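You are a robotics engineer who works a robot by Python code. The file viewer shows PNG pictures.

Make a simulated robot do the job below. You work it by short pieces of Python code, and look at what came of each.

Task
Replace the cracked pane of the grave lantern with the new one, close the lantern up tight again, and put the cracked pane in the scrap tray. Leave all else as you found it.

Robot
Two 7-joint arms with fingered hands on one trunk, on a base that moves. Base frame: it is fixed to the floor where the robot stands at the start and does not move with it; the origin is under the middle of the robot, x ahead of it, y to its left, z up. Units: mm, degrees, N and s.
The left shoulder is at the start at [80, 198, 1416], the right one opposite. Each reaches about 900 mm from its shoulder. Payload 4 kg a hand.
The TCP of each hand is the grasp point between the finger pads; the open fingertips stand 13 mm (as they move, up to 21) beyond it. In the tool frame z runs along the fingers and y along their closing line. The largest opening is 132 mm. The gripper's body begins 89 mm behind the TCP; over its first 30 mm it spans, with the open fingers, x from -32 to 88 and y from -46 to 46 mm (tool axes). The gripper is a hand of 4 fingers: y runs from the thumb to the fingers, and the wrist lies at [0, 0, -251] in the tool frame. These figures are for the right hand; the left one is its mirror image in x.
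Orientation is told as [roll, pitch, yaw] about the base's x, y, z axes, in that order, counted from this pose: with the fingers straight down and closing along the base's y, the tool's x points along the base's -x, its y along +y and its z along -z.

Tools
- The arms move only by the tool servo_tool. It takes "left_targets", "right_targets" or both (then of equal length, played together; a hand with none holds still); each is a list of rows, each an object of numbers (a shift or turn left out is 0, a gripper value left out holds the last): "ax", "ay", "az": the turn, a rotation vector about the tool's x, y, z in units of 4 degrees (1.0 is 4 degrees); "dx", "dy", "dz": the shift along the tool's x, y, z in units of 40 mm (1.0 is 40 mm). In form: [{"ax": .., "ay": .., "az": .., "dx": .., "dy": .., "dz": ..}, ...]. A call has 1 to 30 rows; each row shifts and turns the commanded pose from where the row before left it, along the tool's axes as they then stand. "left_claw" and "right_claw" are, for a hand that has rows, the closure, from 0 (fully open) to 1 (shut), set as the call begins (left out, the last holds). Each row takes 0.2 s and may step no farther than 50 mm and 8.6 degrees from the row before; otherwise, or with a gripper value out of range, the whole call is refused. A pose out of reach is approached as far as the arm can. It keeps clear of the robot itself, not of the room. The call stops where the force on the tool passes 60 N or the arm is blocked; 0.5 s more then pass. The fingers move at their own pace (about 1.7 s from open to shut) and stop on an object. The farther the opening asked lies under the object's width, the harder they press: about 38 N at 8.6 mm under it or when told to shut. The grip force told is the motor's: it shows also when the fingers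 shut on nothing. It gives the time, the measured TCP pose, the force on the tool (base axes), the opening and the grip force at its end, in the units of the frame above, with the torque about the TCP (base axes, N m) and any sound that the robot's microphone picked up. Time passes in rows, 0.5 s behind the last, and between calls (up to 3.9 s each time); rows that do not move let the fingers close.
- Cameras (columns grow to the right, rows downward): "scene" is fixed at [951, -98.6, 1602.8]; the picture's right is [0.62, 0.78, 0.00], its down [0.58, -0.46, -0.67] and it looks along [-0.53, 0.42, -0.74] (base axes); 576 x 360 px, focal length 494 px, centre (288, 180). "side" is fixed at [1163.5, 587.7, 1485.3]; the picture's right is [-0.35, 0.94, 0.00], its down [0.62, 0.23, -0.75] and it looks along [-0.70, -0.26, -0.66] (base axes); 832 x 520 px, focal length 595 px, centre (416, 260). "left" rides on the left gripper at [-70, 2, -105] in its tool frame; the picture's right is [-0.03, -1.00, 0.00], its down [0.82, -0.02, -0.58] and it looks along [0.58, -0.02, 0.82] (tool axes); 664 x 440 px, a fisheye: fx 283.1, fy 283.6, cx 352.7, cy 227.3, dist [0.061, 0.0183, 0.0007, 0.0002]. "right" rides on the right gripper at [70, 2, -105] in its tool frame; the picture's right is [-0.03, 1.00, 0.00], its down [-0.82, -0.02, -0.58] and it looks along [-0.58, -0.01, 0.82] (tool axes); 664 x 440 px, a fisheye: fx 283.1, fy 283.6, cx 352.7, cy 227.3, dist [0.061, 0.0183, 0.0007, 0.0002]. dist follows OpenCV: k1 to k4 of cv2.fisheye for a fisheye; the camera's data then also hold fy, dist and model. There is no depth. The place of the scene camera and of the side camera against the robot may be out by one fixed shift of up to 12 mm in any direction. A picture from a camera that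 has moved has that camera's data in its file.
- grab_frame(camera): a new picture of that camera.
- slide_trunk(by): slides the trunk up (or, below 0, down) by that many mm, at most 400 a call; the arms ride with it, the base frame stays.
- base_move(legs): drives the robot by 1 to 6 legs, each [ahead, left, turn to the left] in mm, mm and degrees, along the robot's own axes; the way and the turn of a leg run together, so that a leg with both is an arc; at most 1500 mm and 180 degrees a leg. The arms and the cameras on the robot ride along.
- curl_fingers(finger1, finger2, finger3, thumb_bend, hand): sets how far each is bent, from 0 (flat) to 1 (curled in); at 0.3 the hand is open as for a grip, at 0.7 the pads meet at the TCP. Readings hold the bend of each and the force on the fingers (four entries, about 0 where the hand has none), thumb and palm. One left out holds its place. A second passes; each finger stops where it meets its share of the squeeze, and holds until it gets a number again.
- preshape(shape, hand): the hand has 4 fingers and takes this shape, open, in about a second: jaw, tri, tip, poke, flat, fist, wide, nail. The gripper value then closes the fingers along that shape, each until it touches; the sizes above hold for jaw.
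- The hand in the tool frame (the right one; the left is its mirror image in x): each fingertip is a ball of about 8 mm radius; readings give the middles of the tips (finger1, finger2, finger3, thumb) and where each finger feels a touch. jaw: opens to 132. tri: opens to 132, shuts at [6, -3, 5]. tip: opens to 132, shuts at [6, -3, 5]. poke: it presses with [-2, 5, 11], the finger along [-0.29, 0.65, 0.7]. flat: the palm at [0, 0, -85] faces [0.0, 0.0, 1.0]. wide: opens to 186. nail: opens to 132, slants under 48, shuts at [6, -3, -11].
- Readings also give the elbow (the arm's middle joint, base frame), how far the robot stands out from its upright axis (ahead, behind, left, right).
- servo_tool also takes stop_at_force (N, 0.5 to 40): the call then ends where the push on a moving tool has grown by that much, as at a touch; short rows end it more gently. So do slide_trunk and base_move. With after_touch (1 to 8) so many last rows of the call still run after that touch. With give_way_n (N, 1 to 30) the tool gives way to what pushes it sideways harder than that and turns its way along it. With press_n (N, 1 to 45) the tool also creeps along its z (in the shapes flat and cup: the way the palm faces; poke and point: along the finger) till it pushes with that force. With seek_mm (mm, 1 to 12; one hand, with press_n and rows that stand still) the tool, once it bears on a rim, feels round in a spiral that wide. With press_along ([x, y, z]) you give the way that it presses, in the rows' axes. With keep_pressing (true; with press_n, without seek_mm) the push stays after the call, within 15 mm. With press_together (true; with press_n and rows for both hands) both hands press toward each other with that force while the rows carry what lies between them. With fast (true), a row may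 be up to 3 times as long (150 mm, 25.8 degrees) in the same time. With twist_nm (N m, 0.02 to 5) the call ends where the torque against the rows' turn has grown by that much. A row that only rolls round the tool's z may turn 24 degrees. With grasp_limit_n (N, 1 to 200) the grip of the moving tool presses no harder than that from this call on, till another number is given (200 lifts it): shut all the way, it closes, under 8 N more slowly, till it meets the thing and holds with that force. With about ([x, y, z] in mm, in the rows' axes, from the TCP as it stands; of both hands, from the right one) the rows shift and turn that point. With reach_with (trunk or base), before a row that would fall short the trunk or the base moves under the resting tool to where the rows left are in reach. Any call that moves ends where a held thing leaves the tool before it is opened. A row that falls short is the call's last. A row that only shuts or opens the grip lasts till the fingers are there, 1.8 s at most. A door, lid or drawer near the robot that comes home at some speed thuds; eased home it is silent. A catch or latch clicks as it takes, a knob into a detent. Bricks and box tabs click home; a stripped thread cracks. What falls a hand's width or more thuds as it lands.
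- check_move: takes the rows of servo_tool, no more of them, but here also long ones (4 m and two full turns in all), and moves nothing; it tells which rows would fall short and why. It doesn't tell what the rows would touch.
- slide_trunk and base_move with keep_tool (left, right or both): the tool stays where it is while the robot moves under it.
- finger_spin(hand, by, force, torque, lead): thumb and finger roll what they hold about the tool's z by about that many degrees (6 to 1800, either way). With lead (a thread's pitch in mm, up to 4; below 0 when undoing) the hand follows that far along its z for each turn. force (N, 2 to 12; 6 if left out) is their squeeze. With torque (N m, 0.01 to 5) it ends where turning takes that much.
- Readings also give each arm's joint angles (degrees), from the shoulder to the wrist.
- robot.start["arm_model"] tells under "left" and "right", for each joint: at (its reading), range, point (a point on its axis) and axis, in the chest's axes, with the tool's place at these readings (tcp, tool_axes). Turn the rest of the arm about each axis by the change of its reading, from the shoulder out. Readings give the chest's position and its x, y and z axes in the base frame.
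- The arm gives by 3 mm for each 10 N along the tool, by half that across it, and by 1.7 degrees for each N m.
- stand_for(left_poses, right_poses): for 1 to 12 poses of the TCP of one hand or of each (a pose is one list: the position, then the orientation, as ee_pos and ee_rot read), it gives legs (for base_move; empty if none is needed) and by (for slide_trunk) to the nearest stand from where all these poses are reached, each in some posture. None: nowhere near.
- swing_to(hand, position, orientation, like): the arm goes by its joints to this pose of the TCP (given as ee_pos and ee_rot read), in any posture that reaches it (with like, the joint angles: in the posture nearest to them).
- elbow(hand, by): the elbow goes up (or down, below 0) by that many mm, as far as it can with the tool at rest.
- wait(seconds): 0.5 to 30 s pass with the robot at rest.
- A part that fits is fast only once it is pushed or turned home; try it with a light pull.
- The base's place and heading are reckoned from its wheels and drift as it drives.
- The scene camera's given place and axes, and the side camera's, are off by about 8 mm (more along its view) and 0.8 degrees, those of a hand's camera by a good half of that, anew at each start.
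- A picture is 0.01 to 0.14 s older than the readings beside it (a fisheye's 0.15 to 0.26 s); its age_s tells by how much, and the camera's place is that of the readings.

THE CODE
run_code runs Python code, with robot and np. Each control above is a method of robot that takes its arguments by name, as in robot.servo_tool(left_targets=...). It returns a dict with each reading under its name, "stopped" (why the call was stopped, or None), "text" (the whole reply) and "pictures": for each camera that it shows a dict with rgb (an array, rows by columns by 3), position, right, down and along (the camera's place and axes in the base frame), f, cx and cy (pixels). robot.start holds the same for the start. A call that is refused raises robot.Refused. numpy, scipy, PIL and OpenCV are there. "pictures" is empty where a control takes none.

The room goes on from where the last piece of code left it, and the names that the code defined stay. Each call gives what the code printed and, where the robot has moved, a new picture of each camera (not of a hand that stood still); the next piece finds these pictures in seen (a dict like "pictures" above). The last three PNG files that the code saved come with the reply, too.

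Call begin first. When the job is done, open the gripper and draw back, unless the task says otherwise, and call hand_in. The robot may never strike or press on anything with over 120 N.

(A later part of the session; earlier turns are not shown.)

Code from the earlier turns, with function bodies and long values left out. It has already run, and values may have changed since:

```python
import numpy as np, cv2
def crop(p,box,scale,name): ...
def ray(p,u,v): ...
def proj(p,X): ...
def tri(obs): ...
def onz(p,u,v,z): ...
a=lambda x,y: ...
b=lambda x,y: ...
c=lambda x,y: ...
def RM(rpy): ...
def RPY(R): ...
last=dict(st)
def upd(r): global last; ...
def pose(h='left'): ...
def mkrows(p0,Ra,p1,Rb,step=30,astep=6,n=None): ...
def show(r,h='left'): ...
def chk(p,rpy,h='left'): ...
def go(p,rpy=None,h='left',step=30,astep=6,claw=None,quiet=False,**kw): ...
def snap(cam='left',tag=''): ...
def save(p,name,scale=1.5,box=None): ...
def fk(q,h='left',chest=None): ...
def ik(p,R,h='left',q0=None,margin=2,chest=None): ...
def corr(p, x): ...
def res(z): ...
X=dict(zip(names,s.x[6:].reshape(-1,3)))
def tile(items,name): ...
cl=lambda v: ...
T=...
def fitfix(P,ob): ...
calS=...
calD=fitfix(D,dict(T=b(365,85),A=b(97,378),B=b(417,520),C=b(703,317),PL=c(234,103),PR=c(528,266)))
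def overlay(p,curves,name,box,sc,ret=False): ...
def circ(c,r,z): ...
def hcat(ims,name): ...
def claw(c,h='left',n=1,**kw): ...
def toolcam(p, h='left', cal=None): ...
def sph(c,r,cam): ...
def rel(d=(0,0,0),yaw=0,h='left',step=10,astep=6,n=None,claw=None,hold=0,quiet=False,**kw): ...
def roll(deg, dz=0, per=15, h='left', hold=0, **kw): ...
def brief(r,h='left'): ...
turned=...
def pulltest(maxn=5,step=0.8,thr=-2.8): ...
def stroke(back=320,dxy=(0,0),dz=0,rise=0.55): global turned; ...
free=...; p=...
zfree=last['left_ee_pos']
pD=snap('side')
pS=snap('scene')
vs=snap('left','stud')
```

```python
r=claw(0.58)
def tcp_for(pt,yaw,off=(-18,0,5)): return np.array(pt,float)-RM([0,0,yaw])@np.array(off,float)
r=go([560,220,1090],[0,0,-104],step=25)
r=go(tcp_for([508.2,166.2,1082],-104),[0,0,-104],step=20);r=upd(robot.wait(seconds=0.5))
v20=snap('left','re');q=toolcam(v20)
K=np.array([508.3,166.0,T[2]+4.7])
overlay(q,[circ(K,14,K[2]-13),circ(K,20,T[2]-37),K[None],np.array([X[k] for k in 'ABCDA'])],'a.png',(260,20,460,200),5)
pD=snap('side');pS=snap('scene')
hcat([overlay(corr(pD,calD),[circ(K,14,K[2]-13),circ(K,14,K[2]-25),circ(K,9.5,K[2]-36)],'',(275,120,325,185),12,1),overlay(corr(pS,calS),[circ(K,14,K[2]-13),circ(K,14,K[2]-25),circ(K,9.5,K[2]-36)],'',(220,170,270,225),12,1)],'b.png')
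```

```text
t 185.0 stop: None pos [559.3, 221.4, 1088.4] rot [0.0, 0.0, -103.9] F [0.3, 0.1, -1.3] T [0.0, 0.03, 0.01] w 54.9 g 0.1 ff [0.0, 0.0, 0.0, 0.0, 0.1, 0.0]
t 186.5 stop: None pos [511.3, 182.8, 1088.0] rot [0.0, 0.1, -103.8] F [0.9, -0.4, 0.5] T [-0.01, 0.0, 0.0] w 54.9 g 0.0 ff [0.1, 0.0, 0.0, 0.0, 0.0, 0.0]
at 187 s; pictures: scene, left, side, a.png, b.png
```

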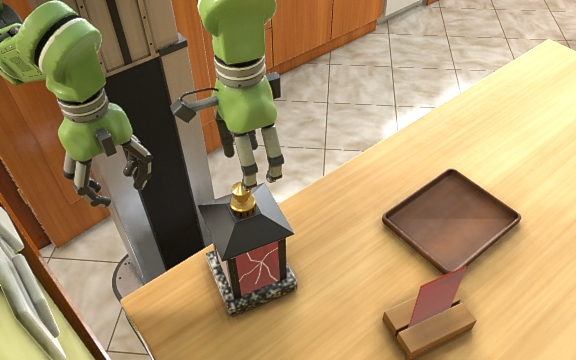

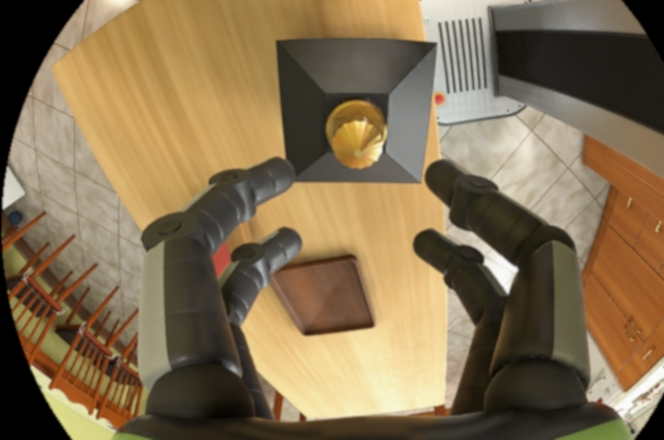

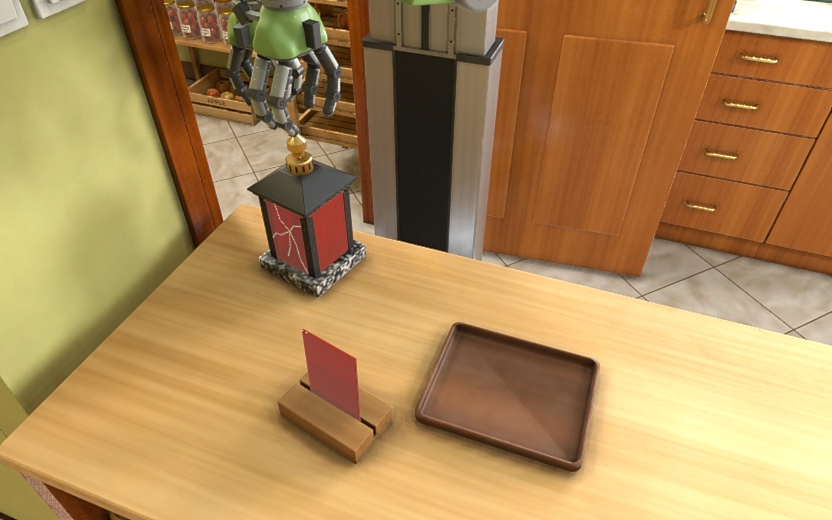

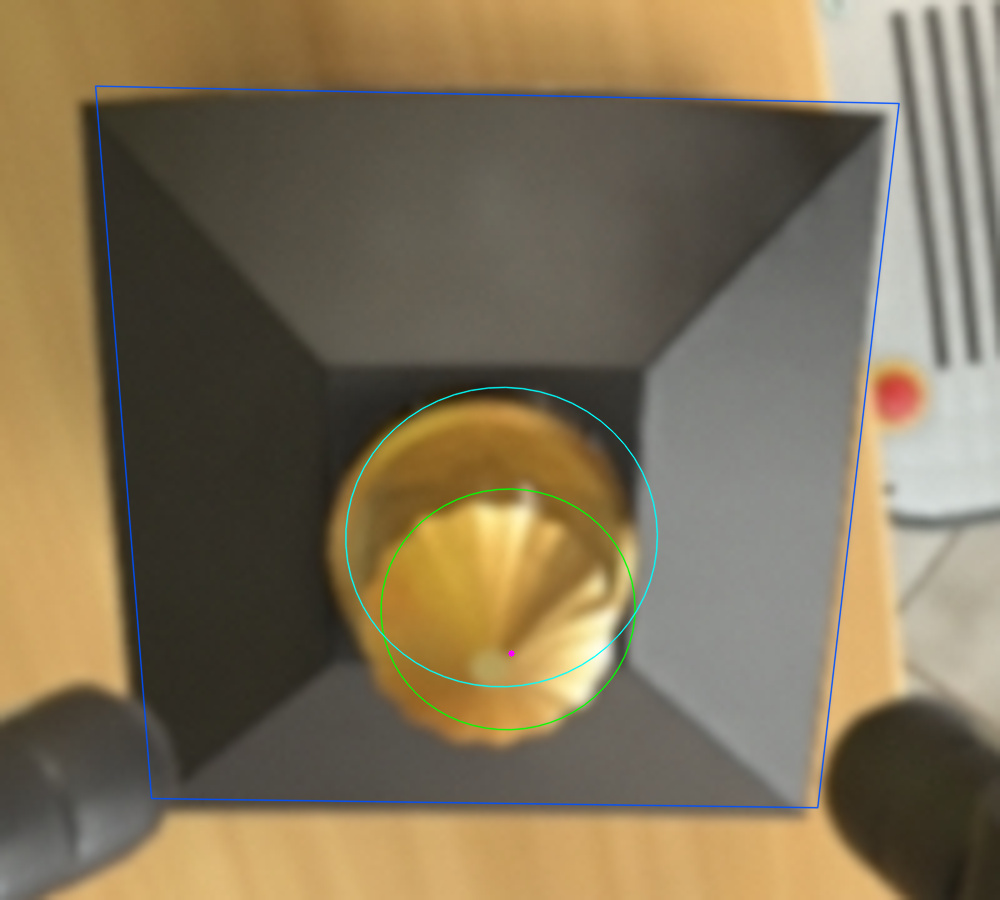

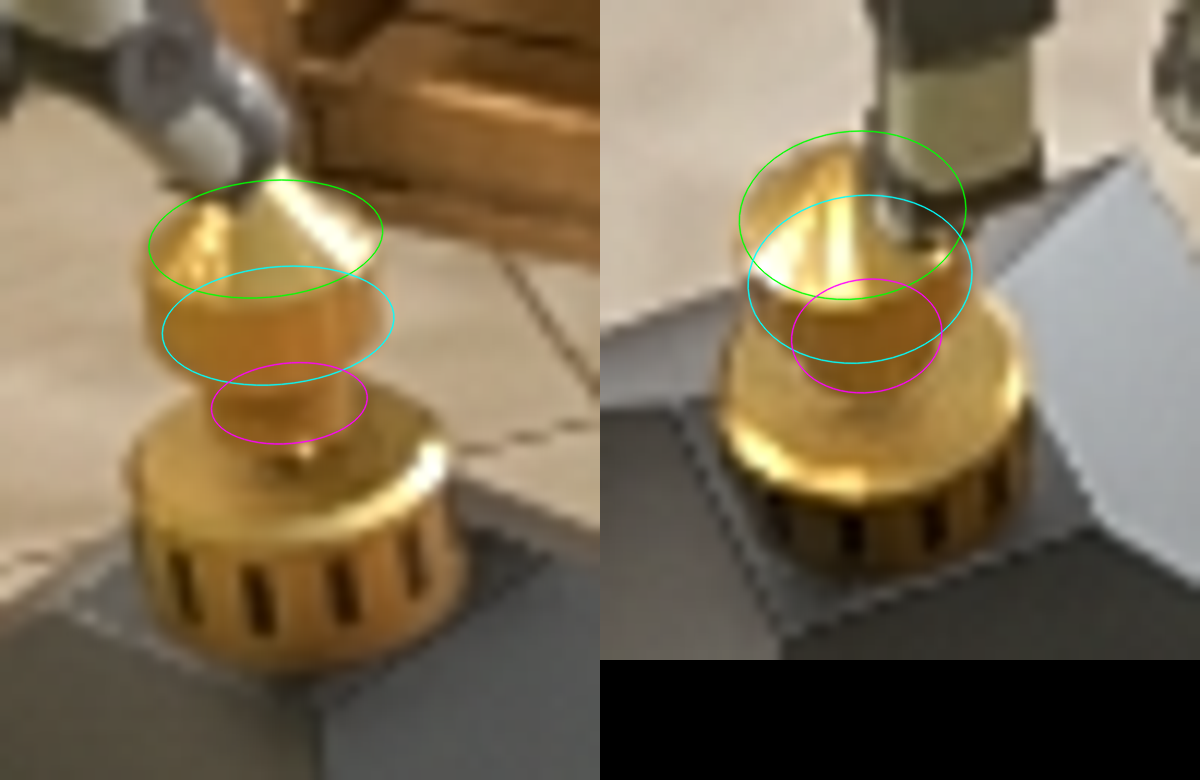

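```python
def intool(v,P): return v['tR'].T@(np.array(P)-v['tp'])
Pk=onz(toolcam(v20),260+497/5,20+623/5,K[2]-13);print(Pk,intool(v20,Pk))
d=Pk-(v20['tp']+v20['tR']@np.array([-18,0,0]));d[2]=1041.4-v20['tp'][2];print(d)
r=rel(d,step=8,stop_at_force=4);r=upd(robot.wait(seconds=0.5));brief(r)
v21=snap('left','re2');q=toolcam(v21)
c0=v21['tp']+v21['tR']@np.array([-18,0,5.])
overlay(q,[circ(c0,14,c0[2]+6),circ(c0,14,c0[2]-6),np.array([[c0[0],c0[1],c0[2]+19]])]+[sph(v21['tp']+v21['tR']@np.array([-18,sy*34.8,5]),7.4,q) for sy in(-1,1)],'a.png',(250,100,470,260),5)
```

```text
[ 509.75  166.82 1042.4 ] [-16.7    0.24  45.2 ]
[  0.55   1.21 -46.2 ]
t 189.3 stop: None pos [512.3, 186.4, 1040.6] rot [0.0, 0.0, -103.8] F [0.0, 0.2, 0.7] T [0.01, -0.01, 0.06] w 54.9 g 0.1 ff [0.0, 0.1, 0.1, 0.0, 0.0, 0.0]
189.8 [512.2, 186.5, 1040.6] [0.0, 0.0, -103.8] F [-0.23, 0.2, -0.24] T [-0.01, -0.01, -0.02] ff [0.2, 0.0, 0.1, 0.0, 0.0, 0.0] w 54.9 j7 84.6 None
at 190 s; pictures: scene, left, side, a.png
```

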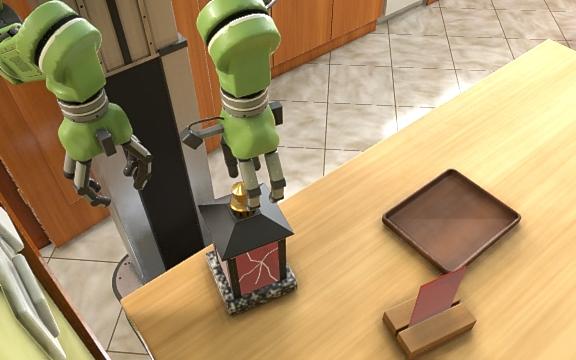

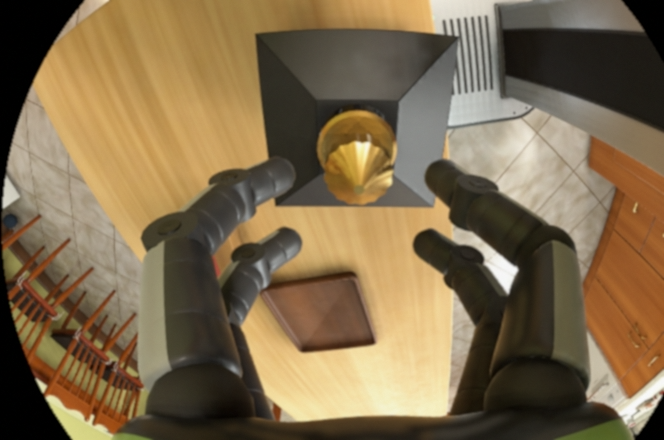

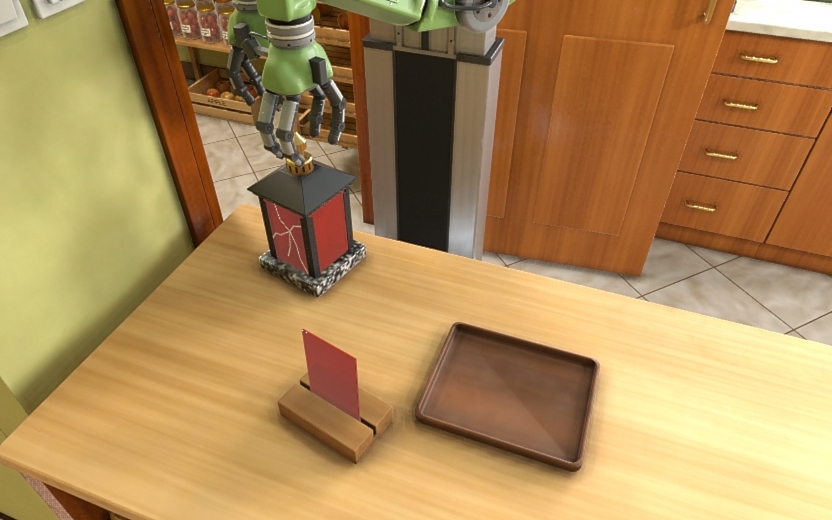

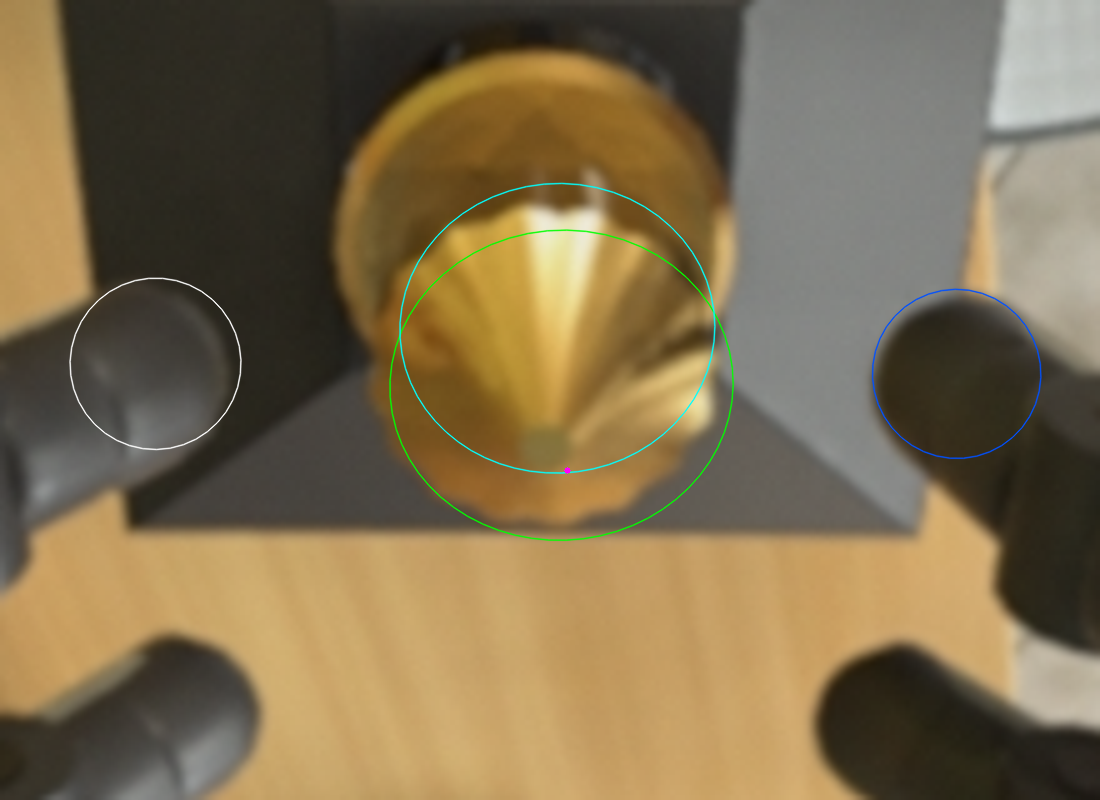

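```python
def trel(d,h='left',**kw):
    p0,Ra=pose(h);return rel(Ra@np.array(d,float),h=h,**kw)
def knobview(name,w=34.8,ret=False):
    v=snap('left','kv');q=toolcam(v);c0=v['tp']+v['tR']@np.array([-18,0,5.])
    return overlay(q,[circ(c0,14,c0[2]+6),circ(c0,14,c0[2]-6),np.array([[c0[0],c0[1],c0[2]+19]])]+[sph(v['tp']+v['tR']@np.array([-18,sy*w,5]),7.4,q) for sy in(-1,1)],name,(250,100,470,260),5,ret)
r=trel([-2.0,1.0,-0.3],hold=2)
knobview('a.png')
```

```text
t 190.5 stop: None pos [511.8, 183.1, 1041.3] rot [0.0, 0.0, -103.8] F [-0.3, -0.4, 0.1] T [-0.03, 0.0, -0.01] w 54.9 g 0.1 ff [0.1, 0.0, 0.0, 0.0, 0.0, 0.1]
at 191 s; pictures: scene, side, a.png
```

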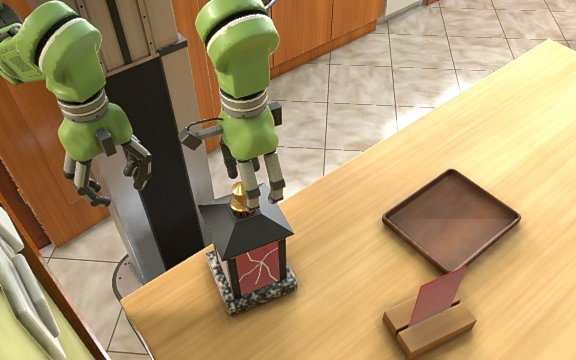

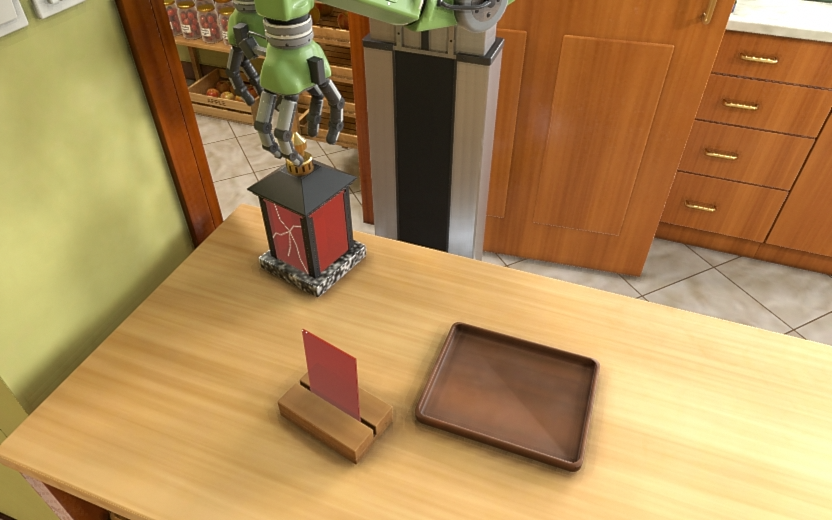

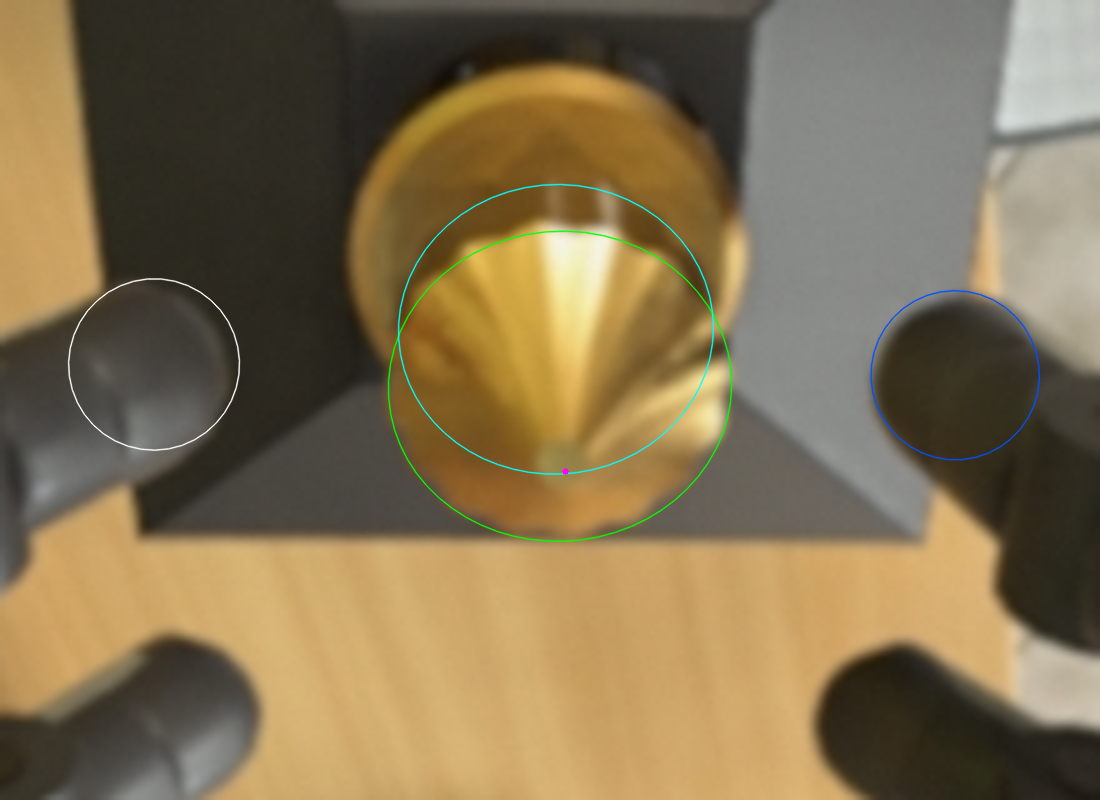

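```python
r=trel([-0.8,0,0],hold=1)
r=claw(1.0,grasp_limit_n=14);r=upd(robot.wait(seconds=1.5));brief(r);print(r['left_fingertips'],r.get('left_touch'),r['left_grip_force'])
knobview('a.png',20.5)
free=pulltest(7,1.0);print(free)
knobview('b.png',20.5)
save(snap('side'),'c.png',8,(250,100,350,200))
```

```text
t 191.0 stop: None pos [512.0, 181.9, 1041.7] rot [0.0, 0.1, -103.8] F [0.6, 1.1, -0.2] T [0.02, 0.0, -0.02] w 54.9 g 0.0 ff [0.1, 0.0, 0.0, 0.0, 0.1, 0.1]
194.4 [512.0, 182.1, 1041.6] [0.0, 0.1, -103.9] F [-1.27, -0.21, 0.07] T [0.02, -0.01, -0.03] ff [12.0, 0.0, 0.0, 0.0, 13.4, 0.0] w 15.1 j7 84.9 None
[[-17.8, 19.1, 4.8], [18.0, 5.1, 3.7], [17.9, -5.7, 3.7], [-18.0, -19.4, 4.5]] [[-17.6, 13.0, 4.4], None, None, [-17.9, -14.0, 5.5]] 14.7
  pull 1.0 [512.4, 182.1, 1043.0] [-0.34, -0.45, 0.2]
  pull 2.0 [512.3, 182.4, 1043.2] [-0.14, 0.04, -0.13]
  pull 3.0 [512.9, 181.9, 1044.0] [-0.04, 0.02, -0.67]
  pull 4.0 [512.9, 183.1, 1045.2] [-0.1, -0.07, -0.56]
  pull 5.0 [512.7, 182.2, 1045.5] [-0.39, 0.03, -0.53]
  pull 6.0 [512.6, 182.0, 1049.5] [0.32, -0.48, -0.13]
  pull 7.0 [513.5, 182.8, 1049.0] [0.1, 0.37, -0.75]
True
at 201 s; pictures: scene, left, side, a.png, b.png, c.png
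```

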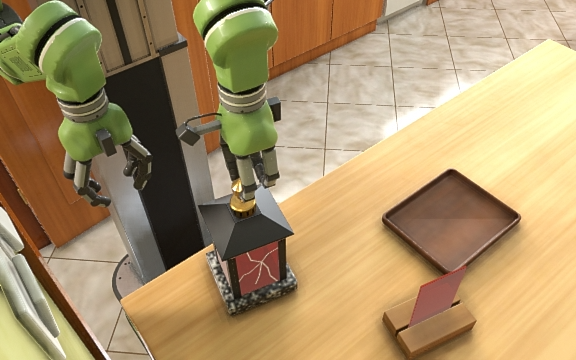

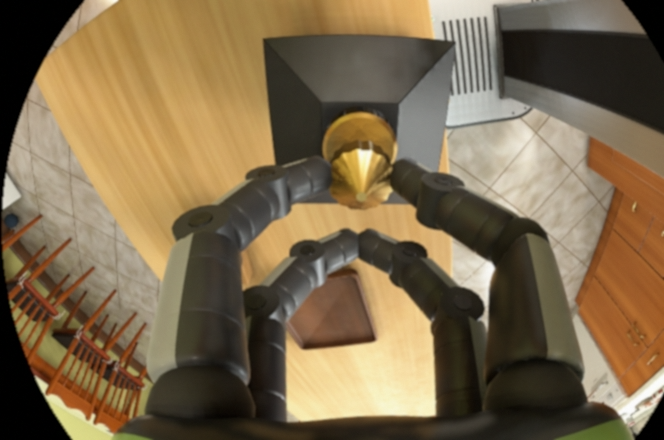

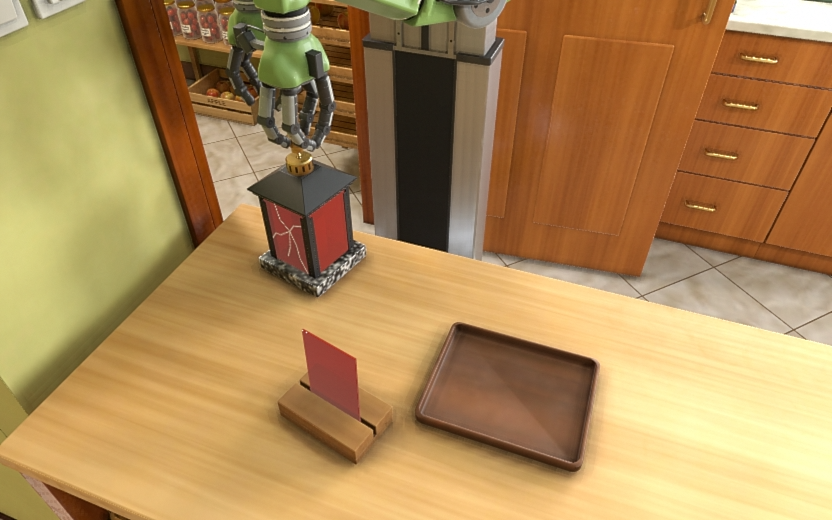

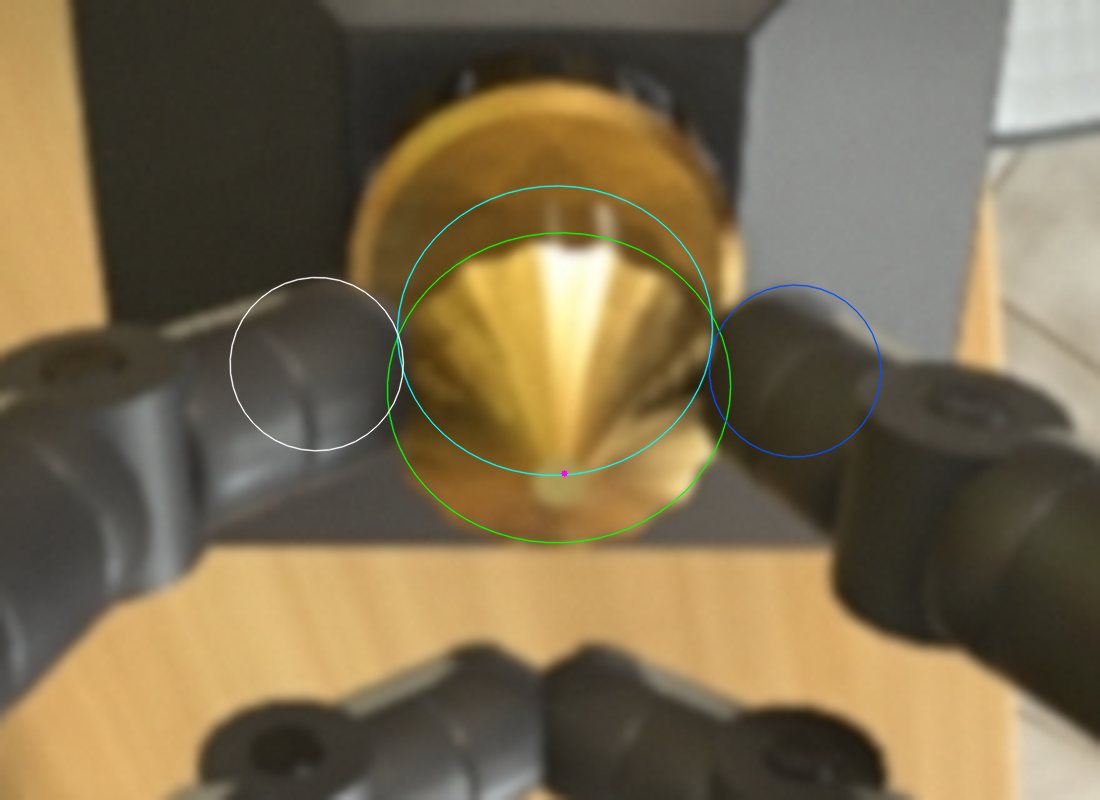

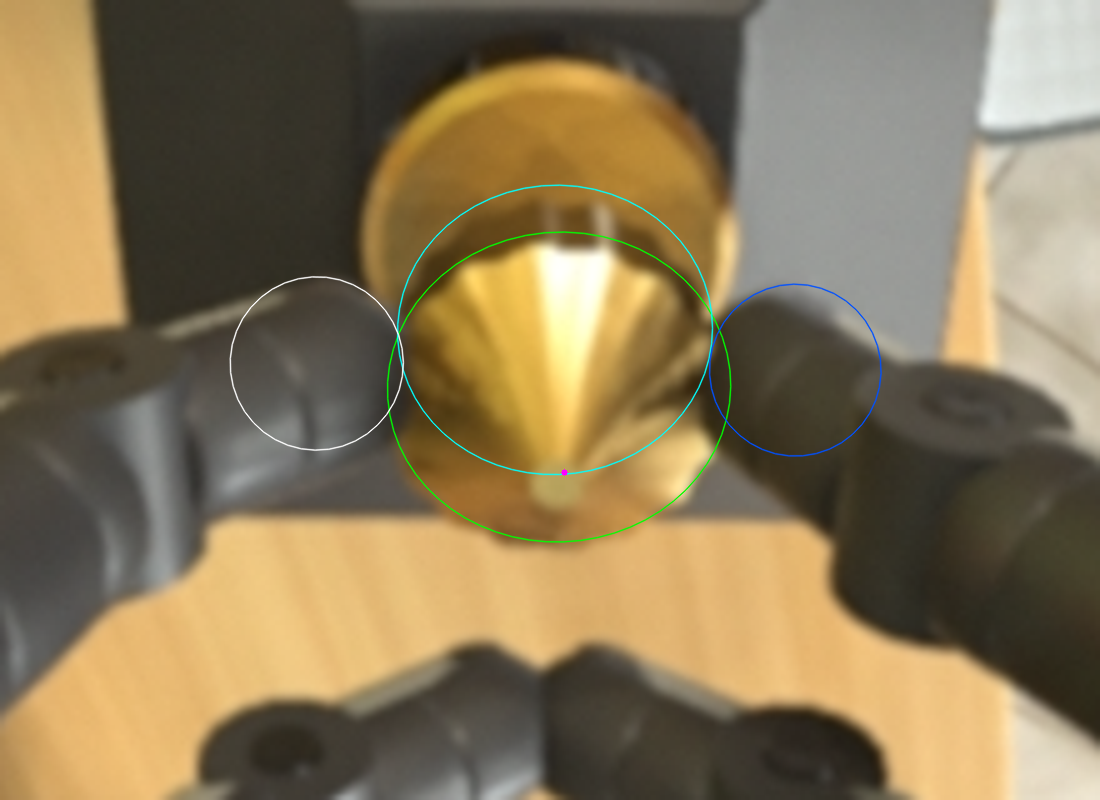

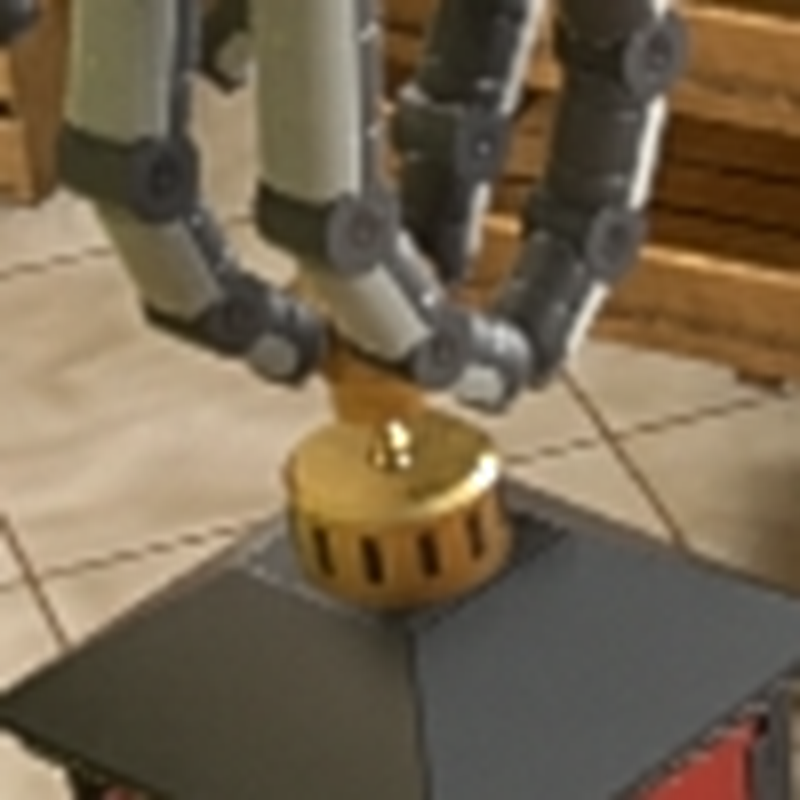

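```python
knobgrip=dict(pos=[512.0,182.1,1041.6],yaw=-103.9)
for i in range(5):
    r=rel([0,0,3],hold=2,quiet=True);brief(r)
    if r['left_mean force'][2]<-3: break
knobview('a.png',20.5)
pD=snap('side');pS=snap('scene')
tile([(pD,(265,100,335,190),9),(pS,(215,160,275,225),10)],'b.png')
```

```text
201.4 [512.7, 181.9, 1050.6] [0.0, 0.1, -103.8] F [-0.35, 0.05, -0.66] T [0.01, 0.01, 0.03] ff [12.9, 0.0, 0.1, 0.0, 12.8, 0.1] w 15.0 j7 86.3 None
202.1 [513.8, 181.2, 1053.8] [0.0, 0.0, -103.8] F [0.64, 0.14, -0.53] T [0.0, -0.01, 0.02] ff [12.8, 0.0, 0.0, 0.0, 12.7, 0.0] w 14.9 j7 86.5 None
202.8 [513.1, 182.5, 1057.5] [0.0, 0.1, -103.8] F [-0.17, -0.33, -0.42] T [0.0, 0.02, 0.04] ff [12.9, 0.1, 0.0, 0.1, 12.9, 0.0] w 14.9 j7 86.8 None
203.6 [512.8, 181.0, 1061.1] [0.0, 0.1, -103.9] F [0.38, 0.1, -0.48] T [-0.02, 0.0, 0.02] ff [12.8, 0.0, 0.1, 0.0, 12.8, 0.1] w 14.9 j7 87.3 None
204.3 [513.3, 181.0, 1065.1] [0.1, 0.0, -103.9] F [-0.26, -0.19, -1.12] T [0.02, 0.01, 0.02] ff [12.8, 0.0, 0.0, 0.0, 12.8, 0.0] w 14.9 j7 87.6 None
at 204 s; pictures: scene, left, side, a.png, b.png
```

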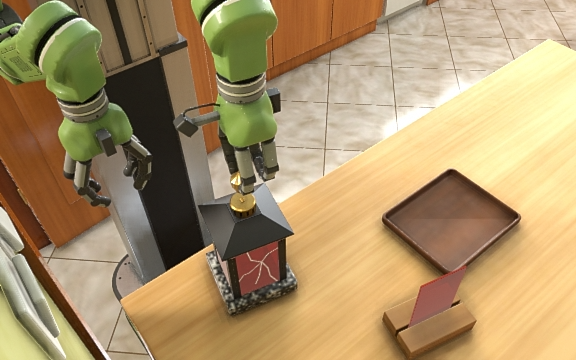

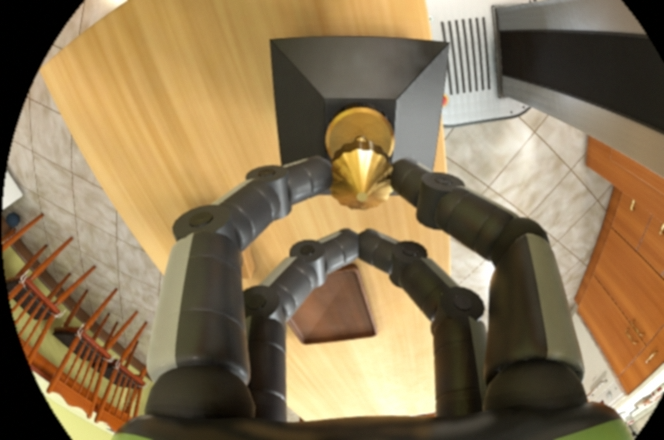

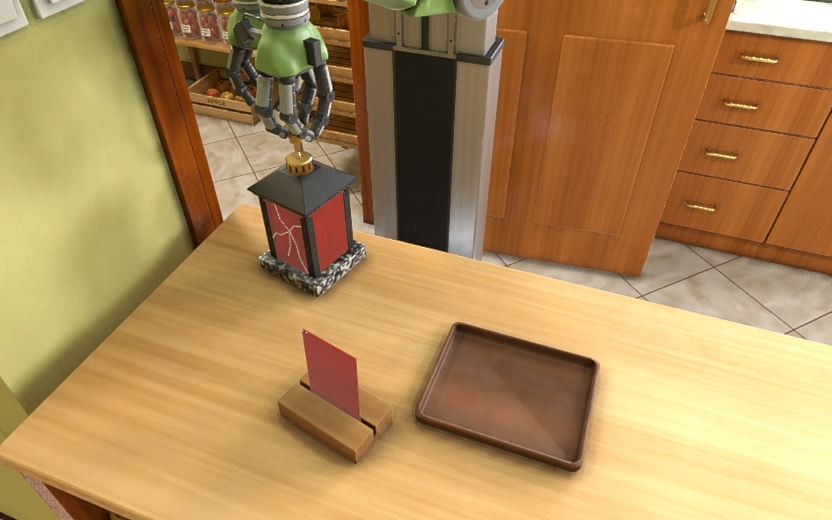

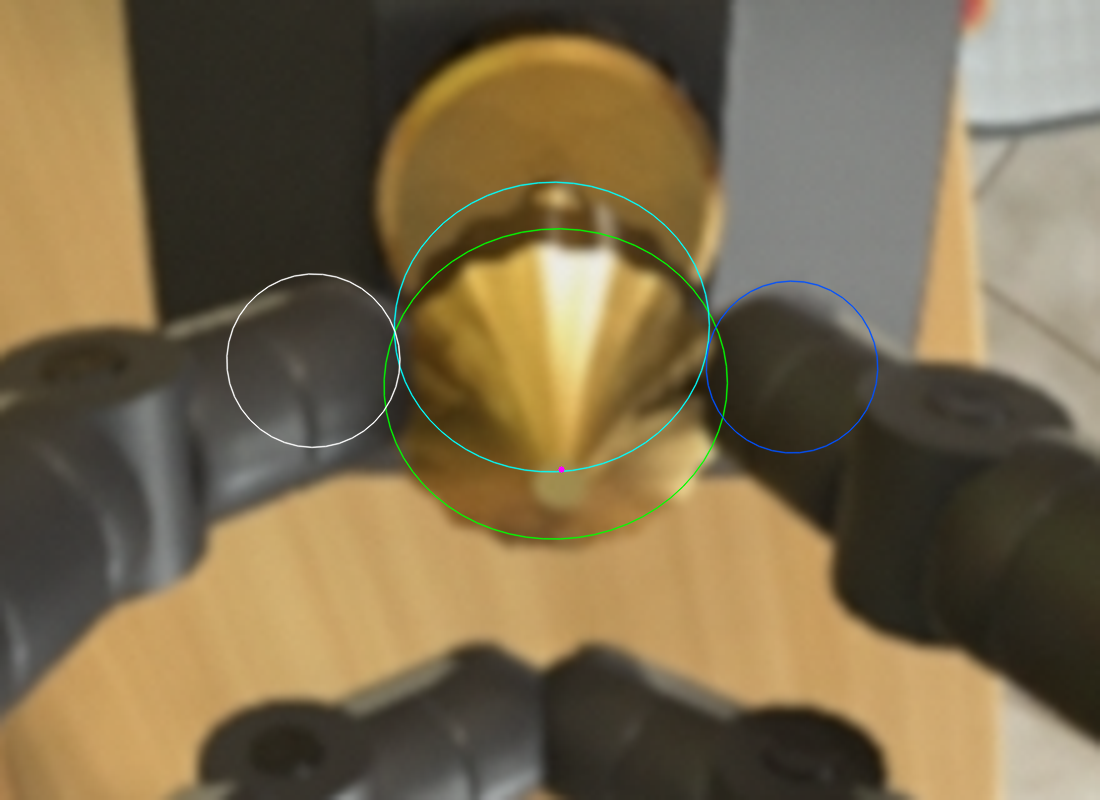

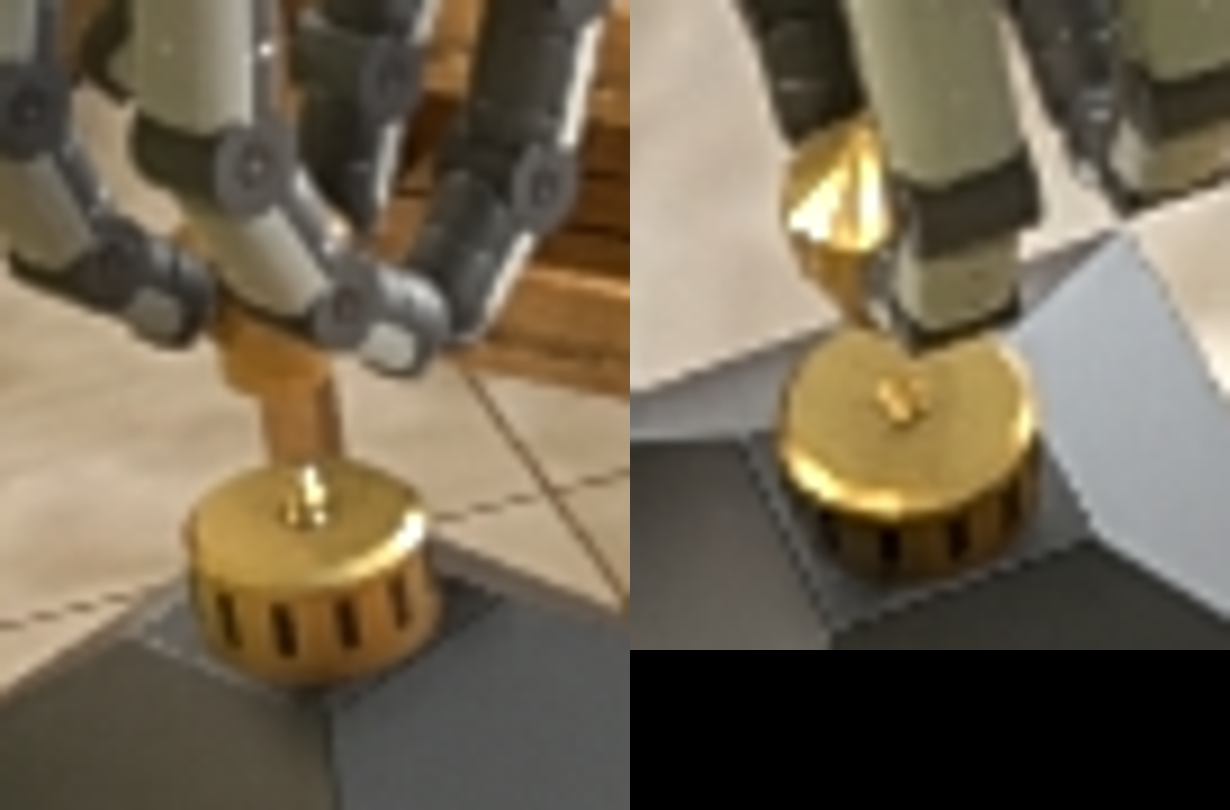

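```python
vstud_side=pD;vstud_scene=pS
r=go([560,260,1075],[0,0,-104],step=15)
r=go([634,338,1020],[0,0,-104],step=20)
r=go([634,338,850],[0,0,-104],step=20)
knobview('a.png',20.5)
save(snap('side'),'b.png',6,(300,240,440,380))
```

```text
t 206.3 stop: None pos [560.6, 261.7, 1073.8] rot [0.0, 0.0, -103.8] F [0.3, 1.7, -0.9] T [0.0, -0.02, -0.01] w 14.9 g 13.8 ff [12.7, 0.0, 0.1, 0.1, 12.8, 0.1]
   >> left_touch: [[-18.2, 13.6, 5.0], -, -, [-18.2, -14.5, 4.4]]
t 208.4 stop: None pos [634.1, 338.0, 1019.7] rot [0.0, 0.1, -104.4] F [0.3, 0.0, -0.6] T [0.02, -0.05, -0.04] w 14.9 g 13.4 ff [12.8, 0.0, 0.0, 0.1, 12.8, 0.0]
   >> left_touch: [[-17.8, 13.2, 4.6], -, -, [-18.1, -13.9, 4.9]]
t 210.7 stop: None pos [634.1, 338.1, 850.1] rot [-0.1, -0.1, -103.9] F [-0.2, 0.4, -0.7] T [-0.01, -0.05, 0.0] w 14.9 g 14.5 ff [13.3, 0.0, 0.0, 0.1, 13.2, 0.1]
   >> left_touch: [[-17.8, 12.8, 5.1], -, -, [-18.2, -14.8, 4.8]]
at 211 s; pictures: scene, left, side, a.png, b.png
```

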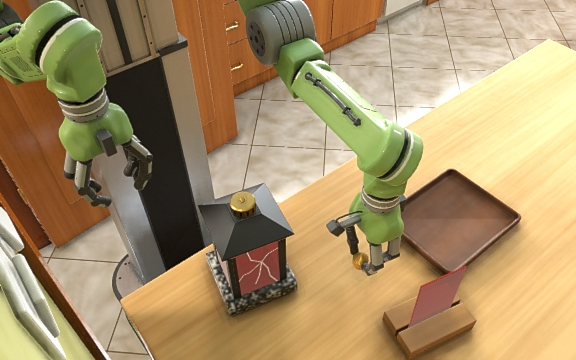

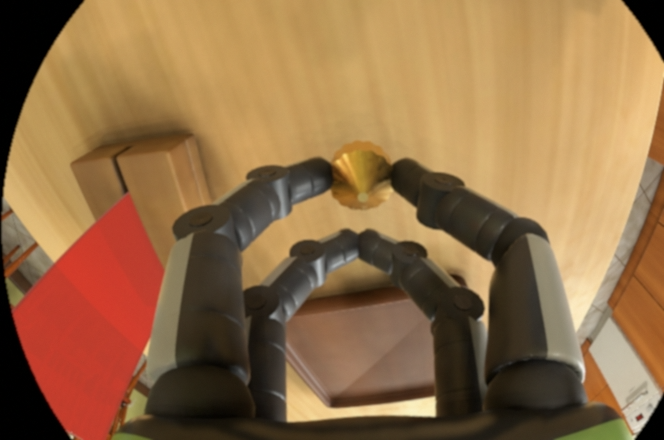

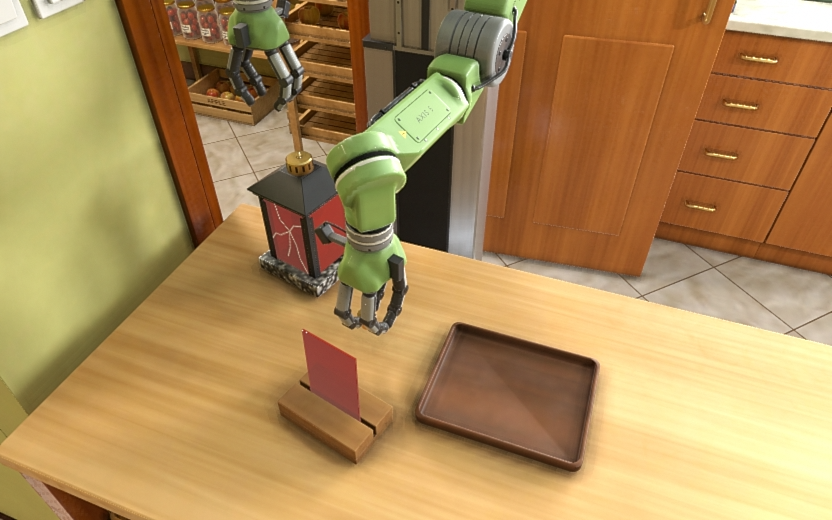

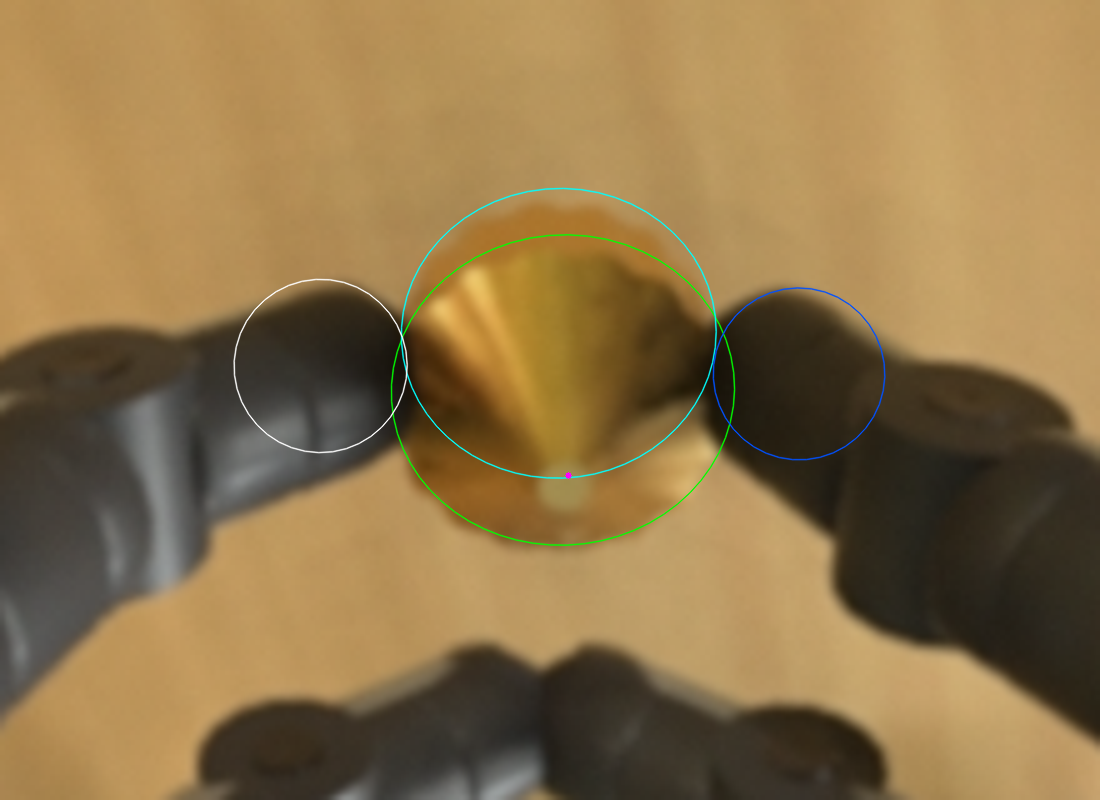

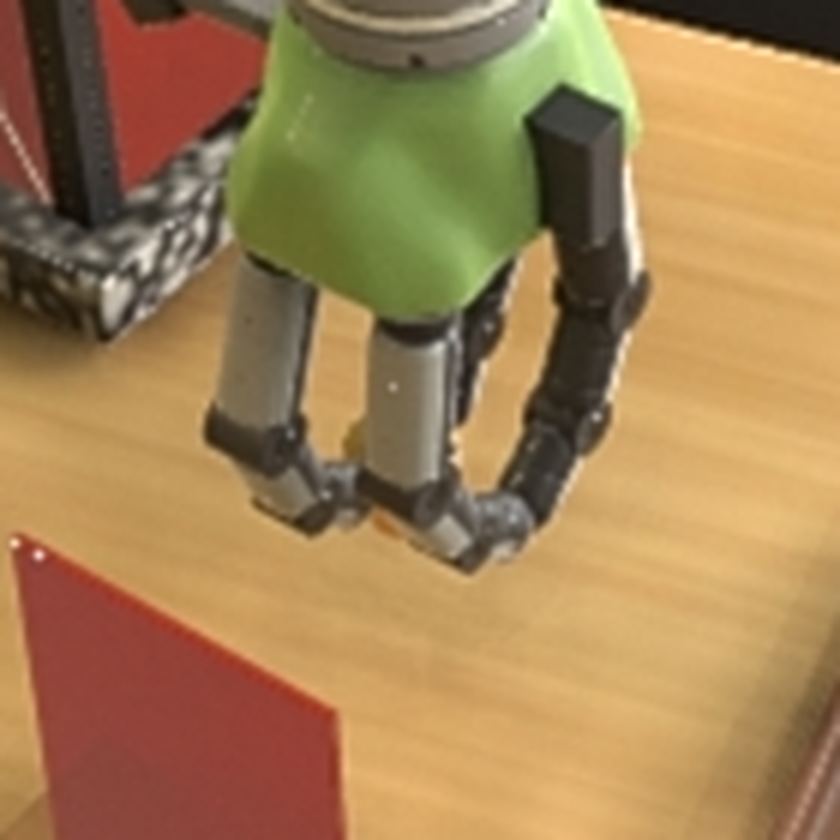

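```python
r=rel([0,0,-12],step=4,stop_at_force=2)
if not r['stopped']:
    r=rel([0,0,-20],step=1,stop_at_force=1.8)
r=upd(robot.wait(seconds=0.7));brief(r)
knobview('a.png',20.5)
save(snap('scene'),'b.png',10,(335,225,415,295))
```

```text
t 211.8 stop: None pos [634.1, 337.2, 838.7] rot [0.0, -0.1, -103.9] F [0.7, 0.3, -1.5] T [-0.01, 0.02, 0.01] w 14.9 g 14.2 ff [13.1, 0.0, 0.0, 0.0, 13.1, 0.0]
   >> left_touch: [[-18.2, 12.4, 5.3], -, -, [-17.7, -13.5, 5.6]]
t 214.6 stop: stopped in row 12 (left hand): the force on the tool changed by as much as was asked; the commanded pose now lies on the row's line, as far along as the tool got pos [632.6, 336.8, 827.2] rot [0.0, -0.1, -103.9] F [0.2, -0.4, 1.0] T [-0.01, 0.03, -0.02] w 15.0 g 14.4 ff [13.3, 0.0, 0.0, 0.1, 13.4, 0.0]
   >> left_touch: [[-17.7, 13.0, 3.6], -, -, [-17.4, -14.8, 5.6]]
215.3 [632.1, 336.5, 827.3] [0.0, -0.1, -103.9] F [0.12, -0.37, -0.22] T [0.02, 0.0, 0.02] ff [13.3, 0.1, 0.1, 0.0, 13.5, 0.0] w 15.0 j7 26.6 None
at 215 s; pictures: scene, left, side, a.png, b.png
```

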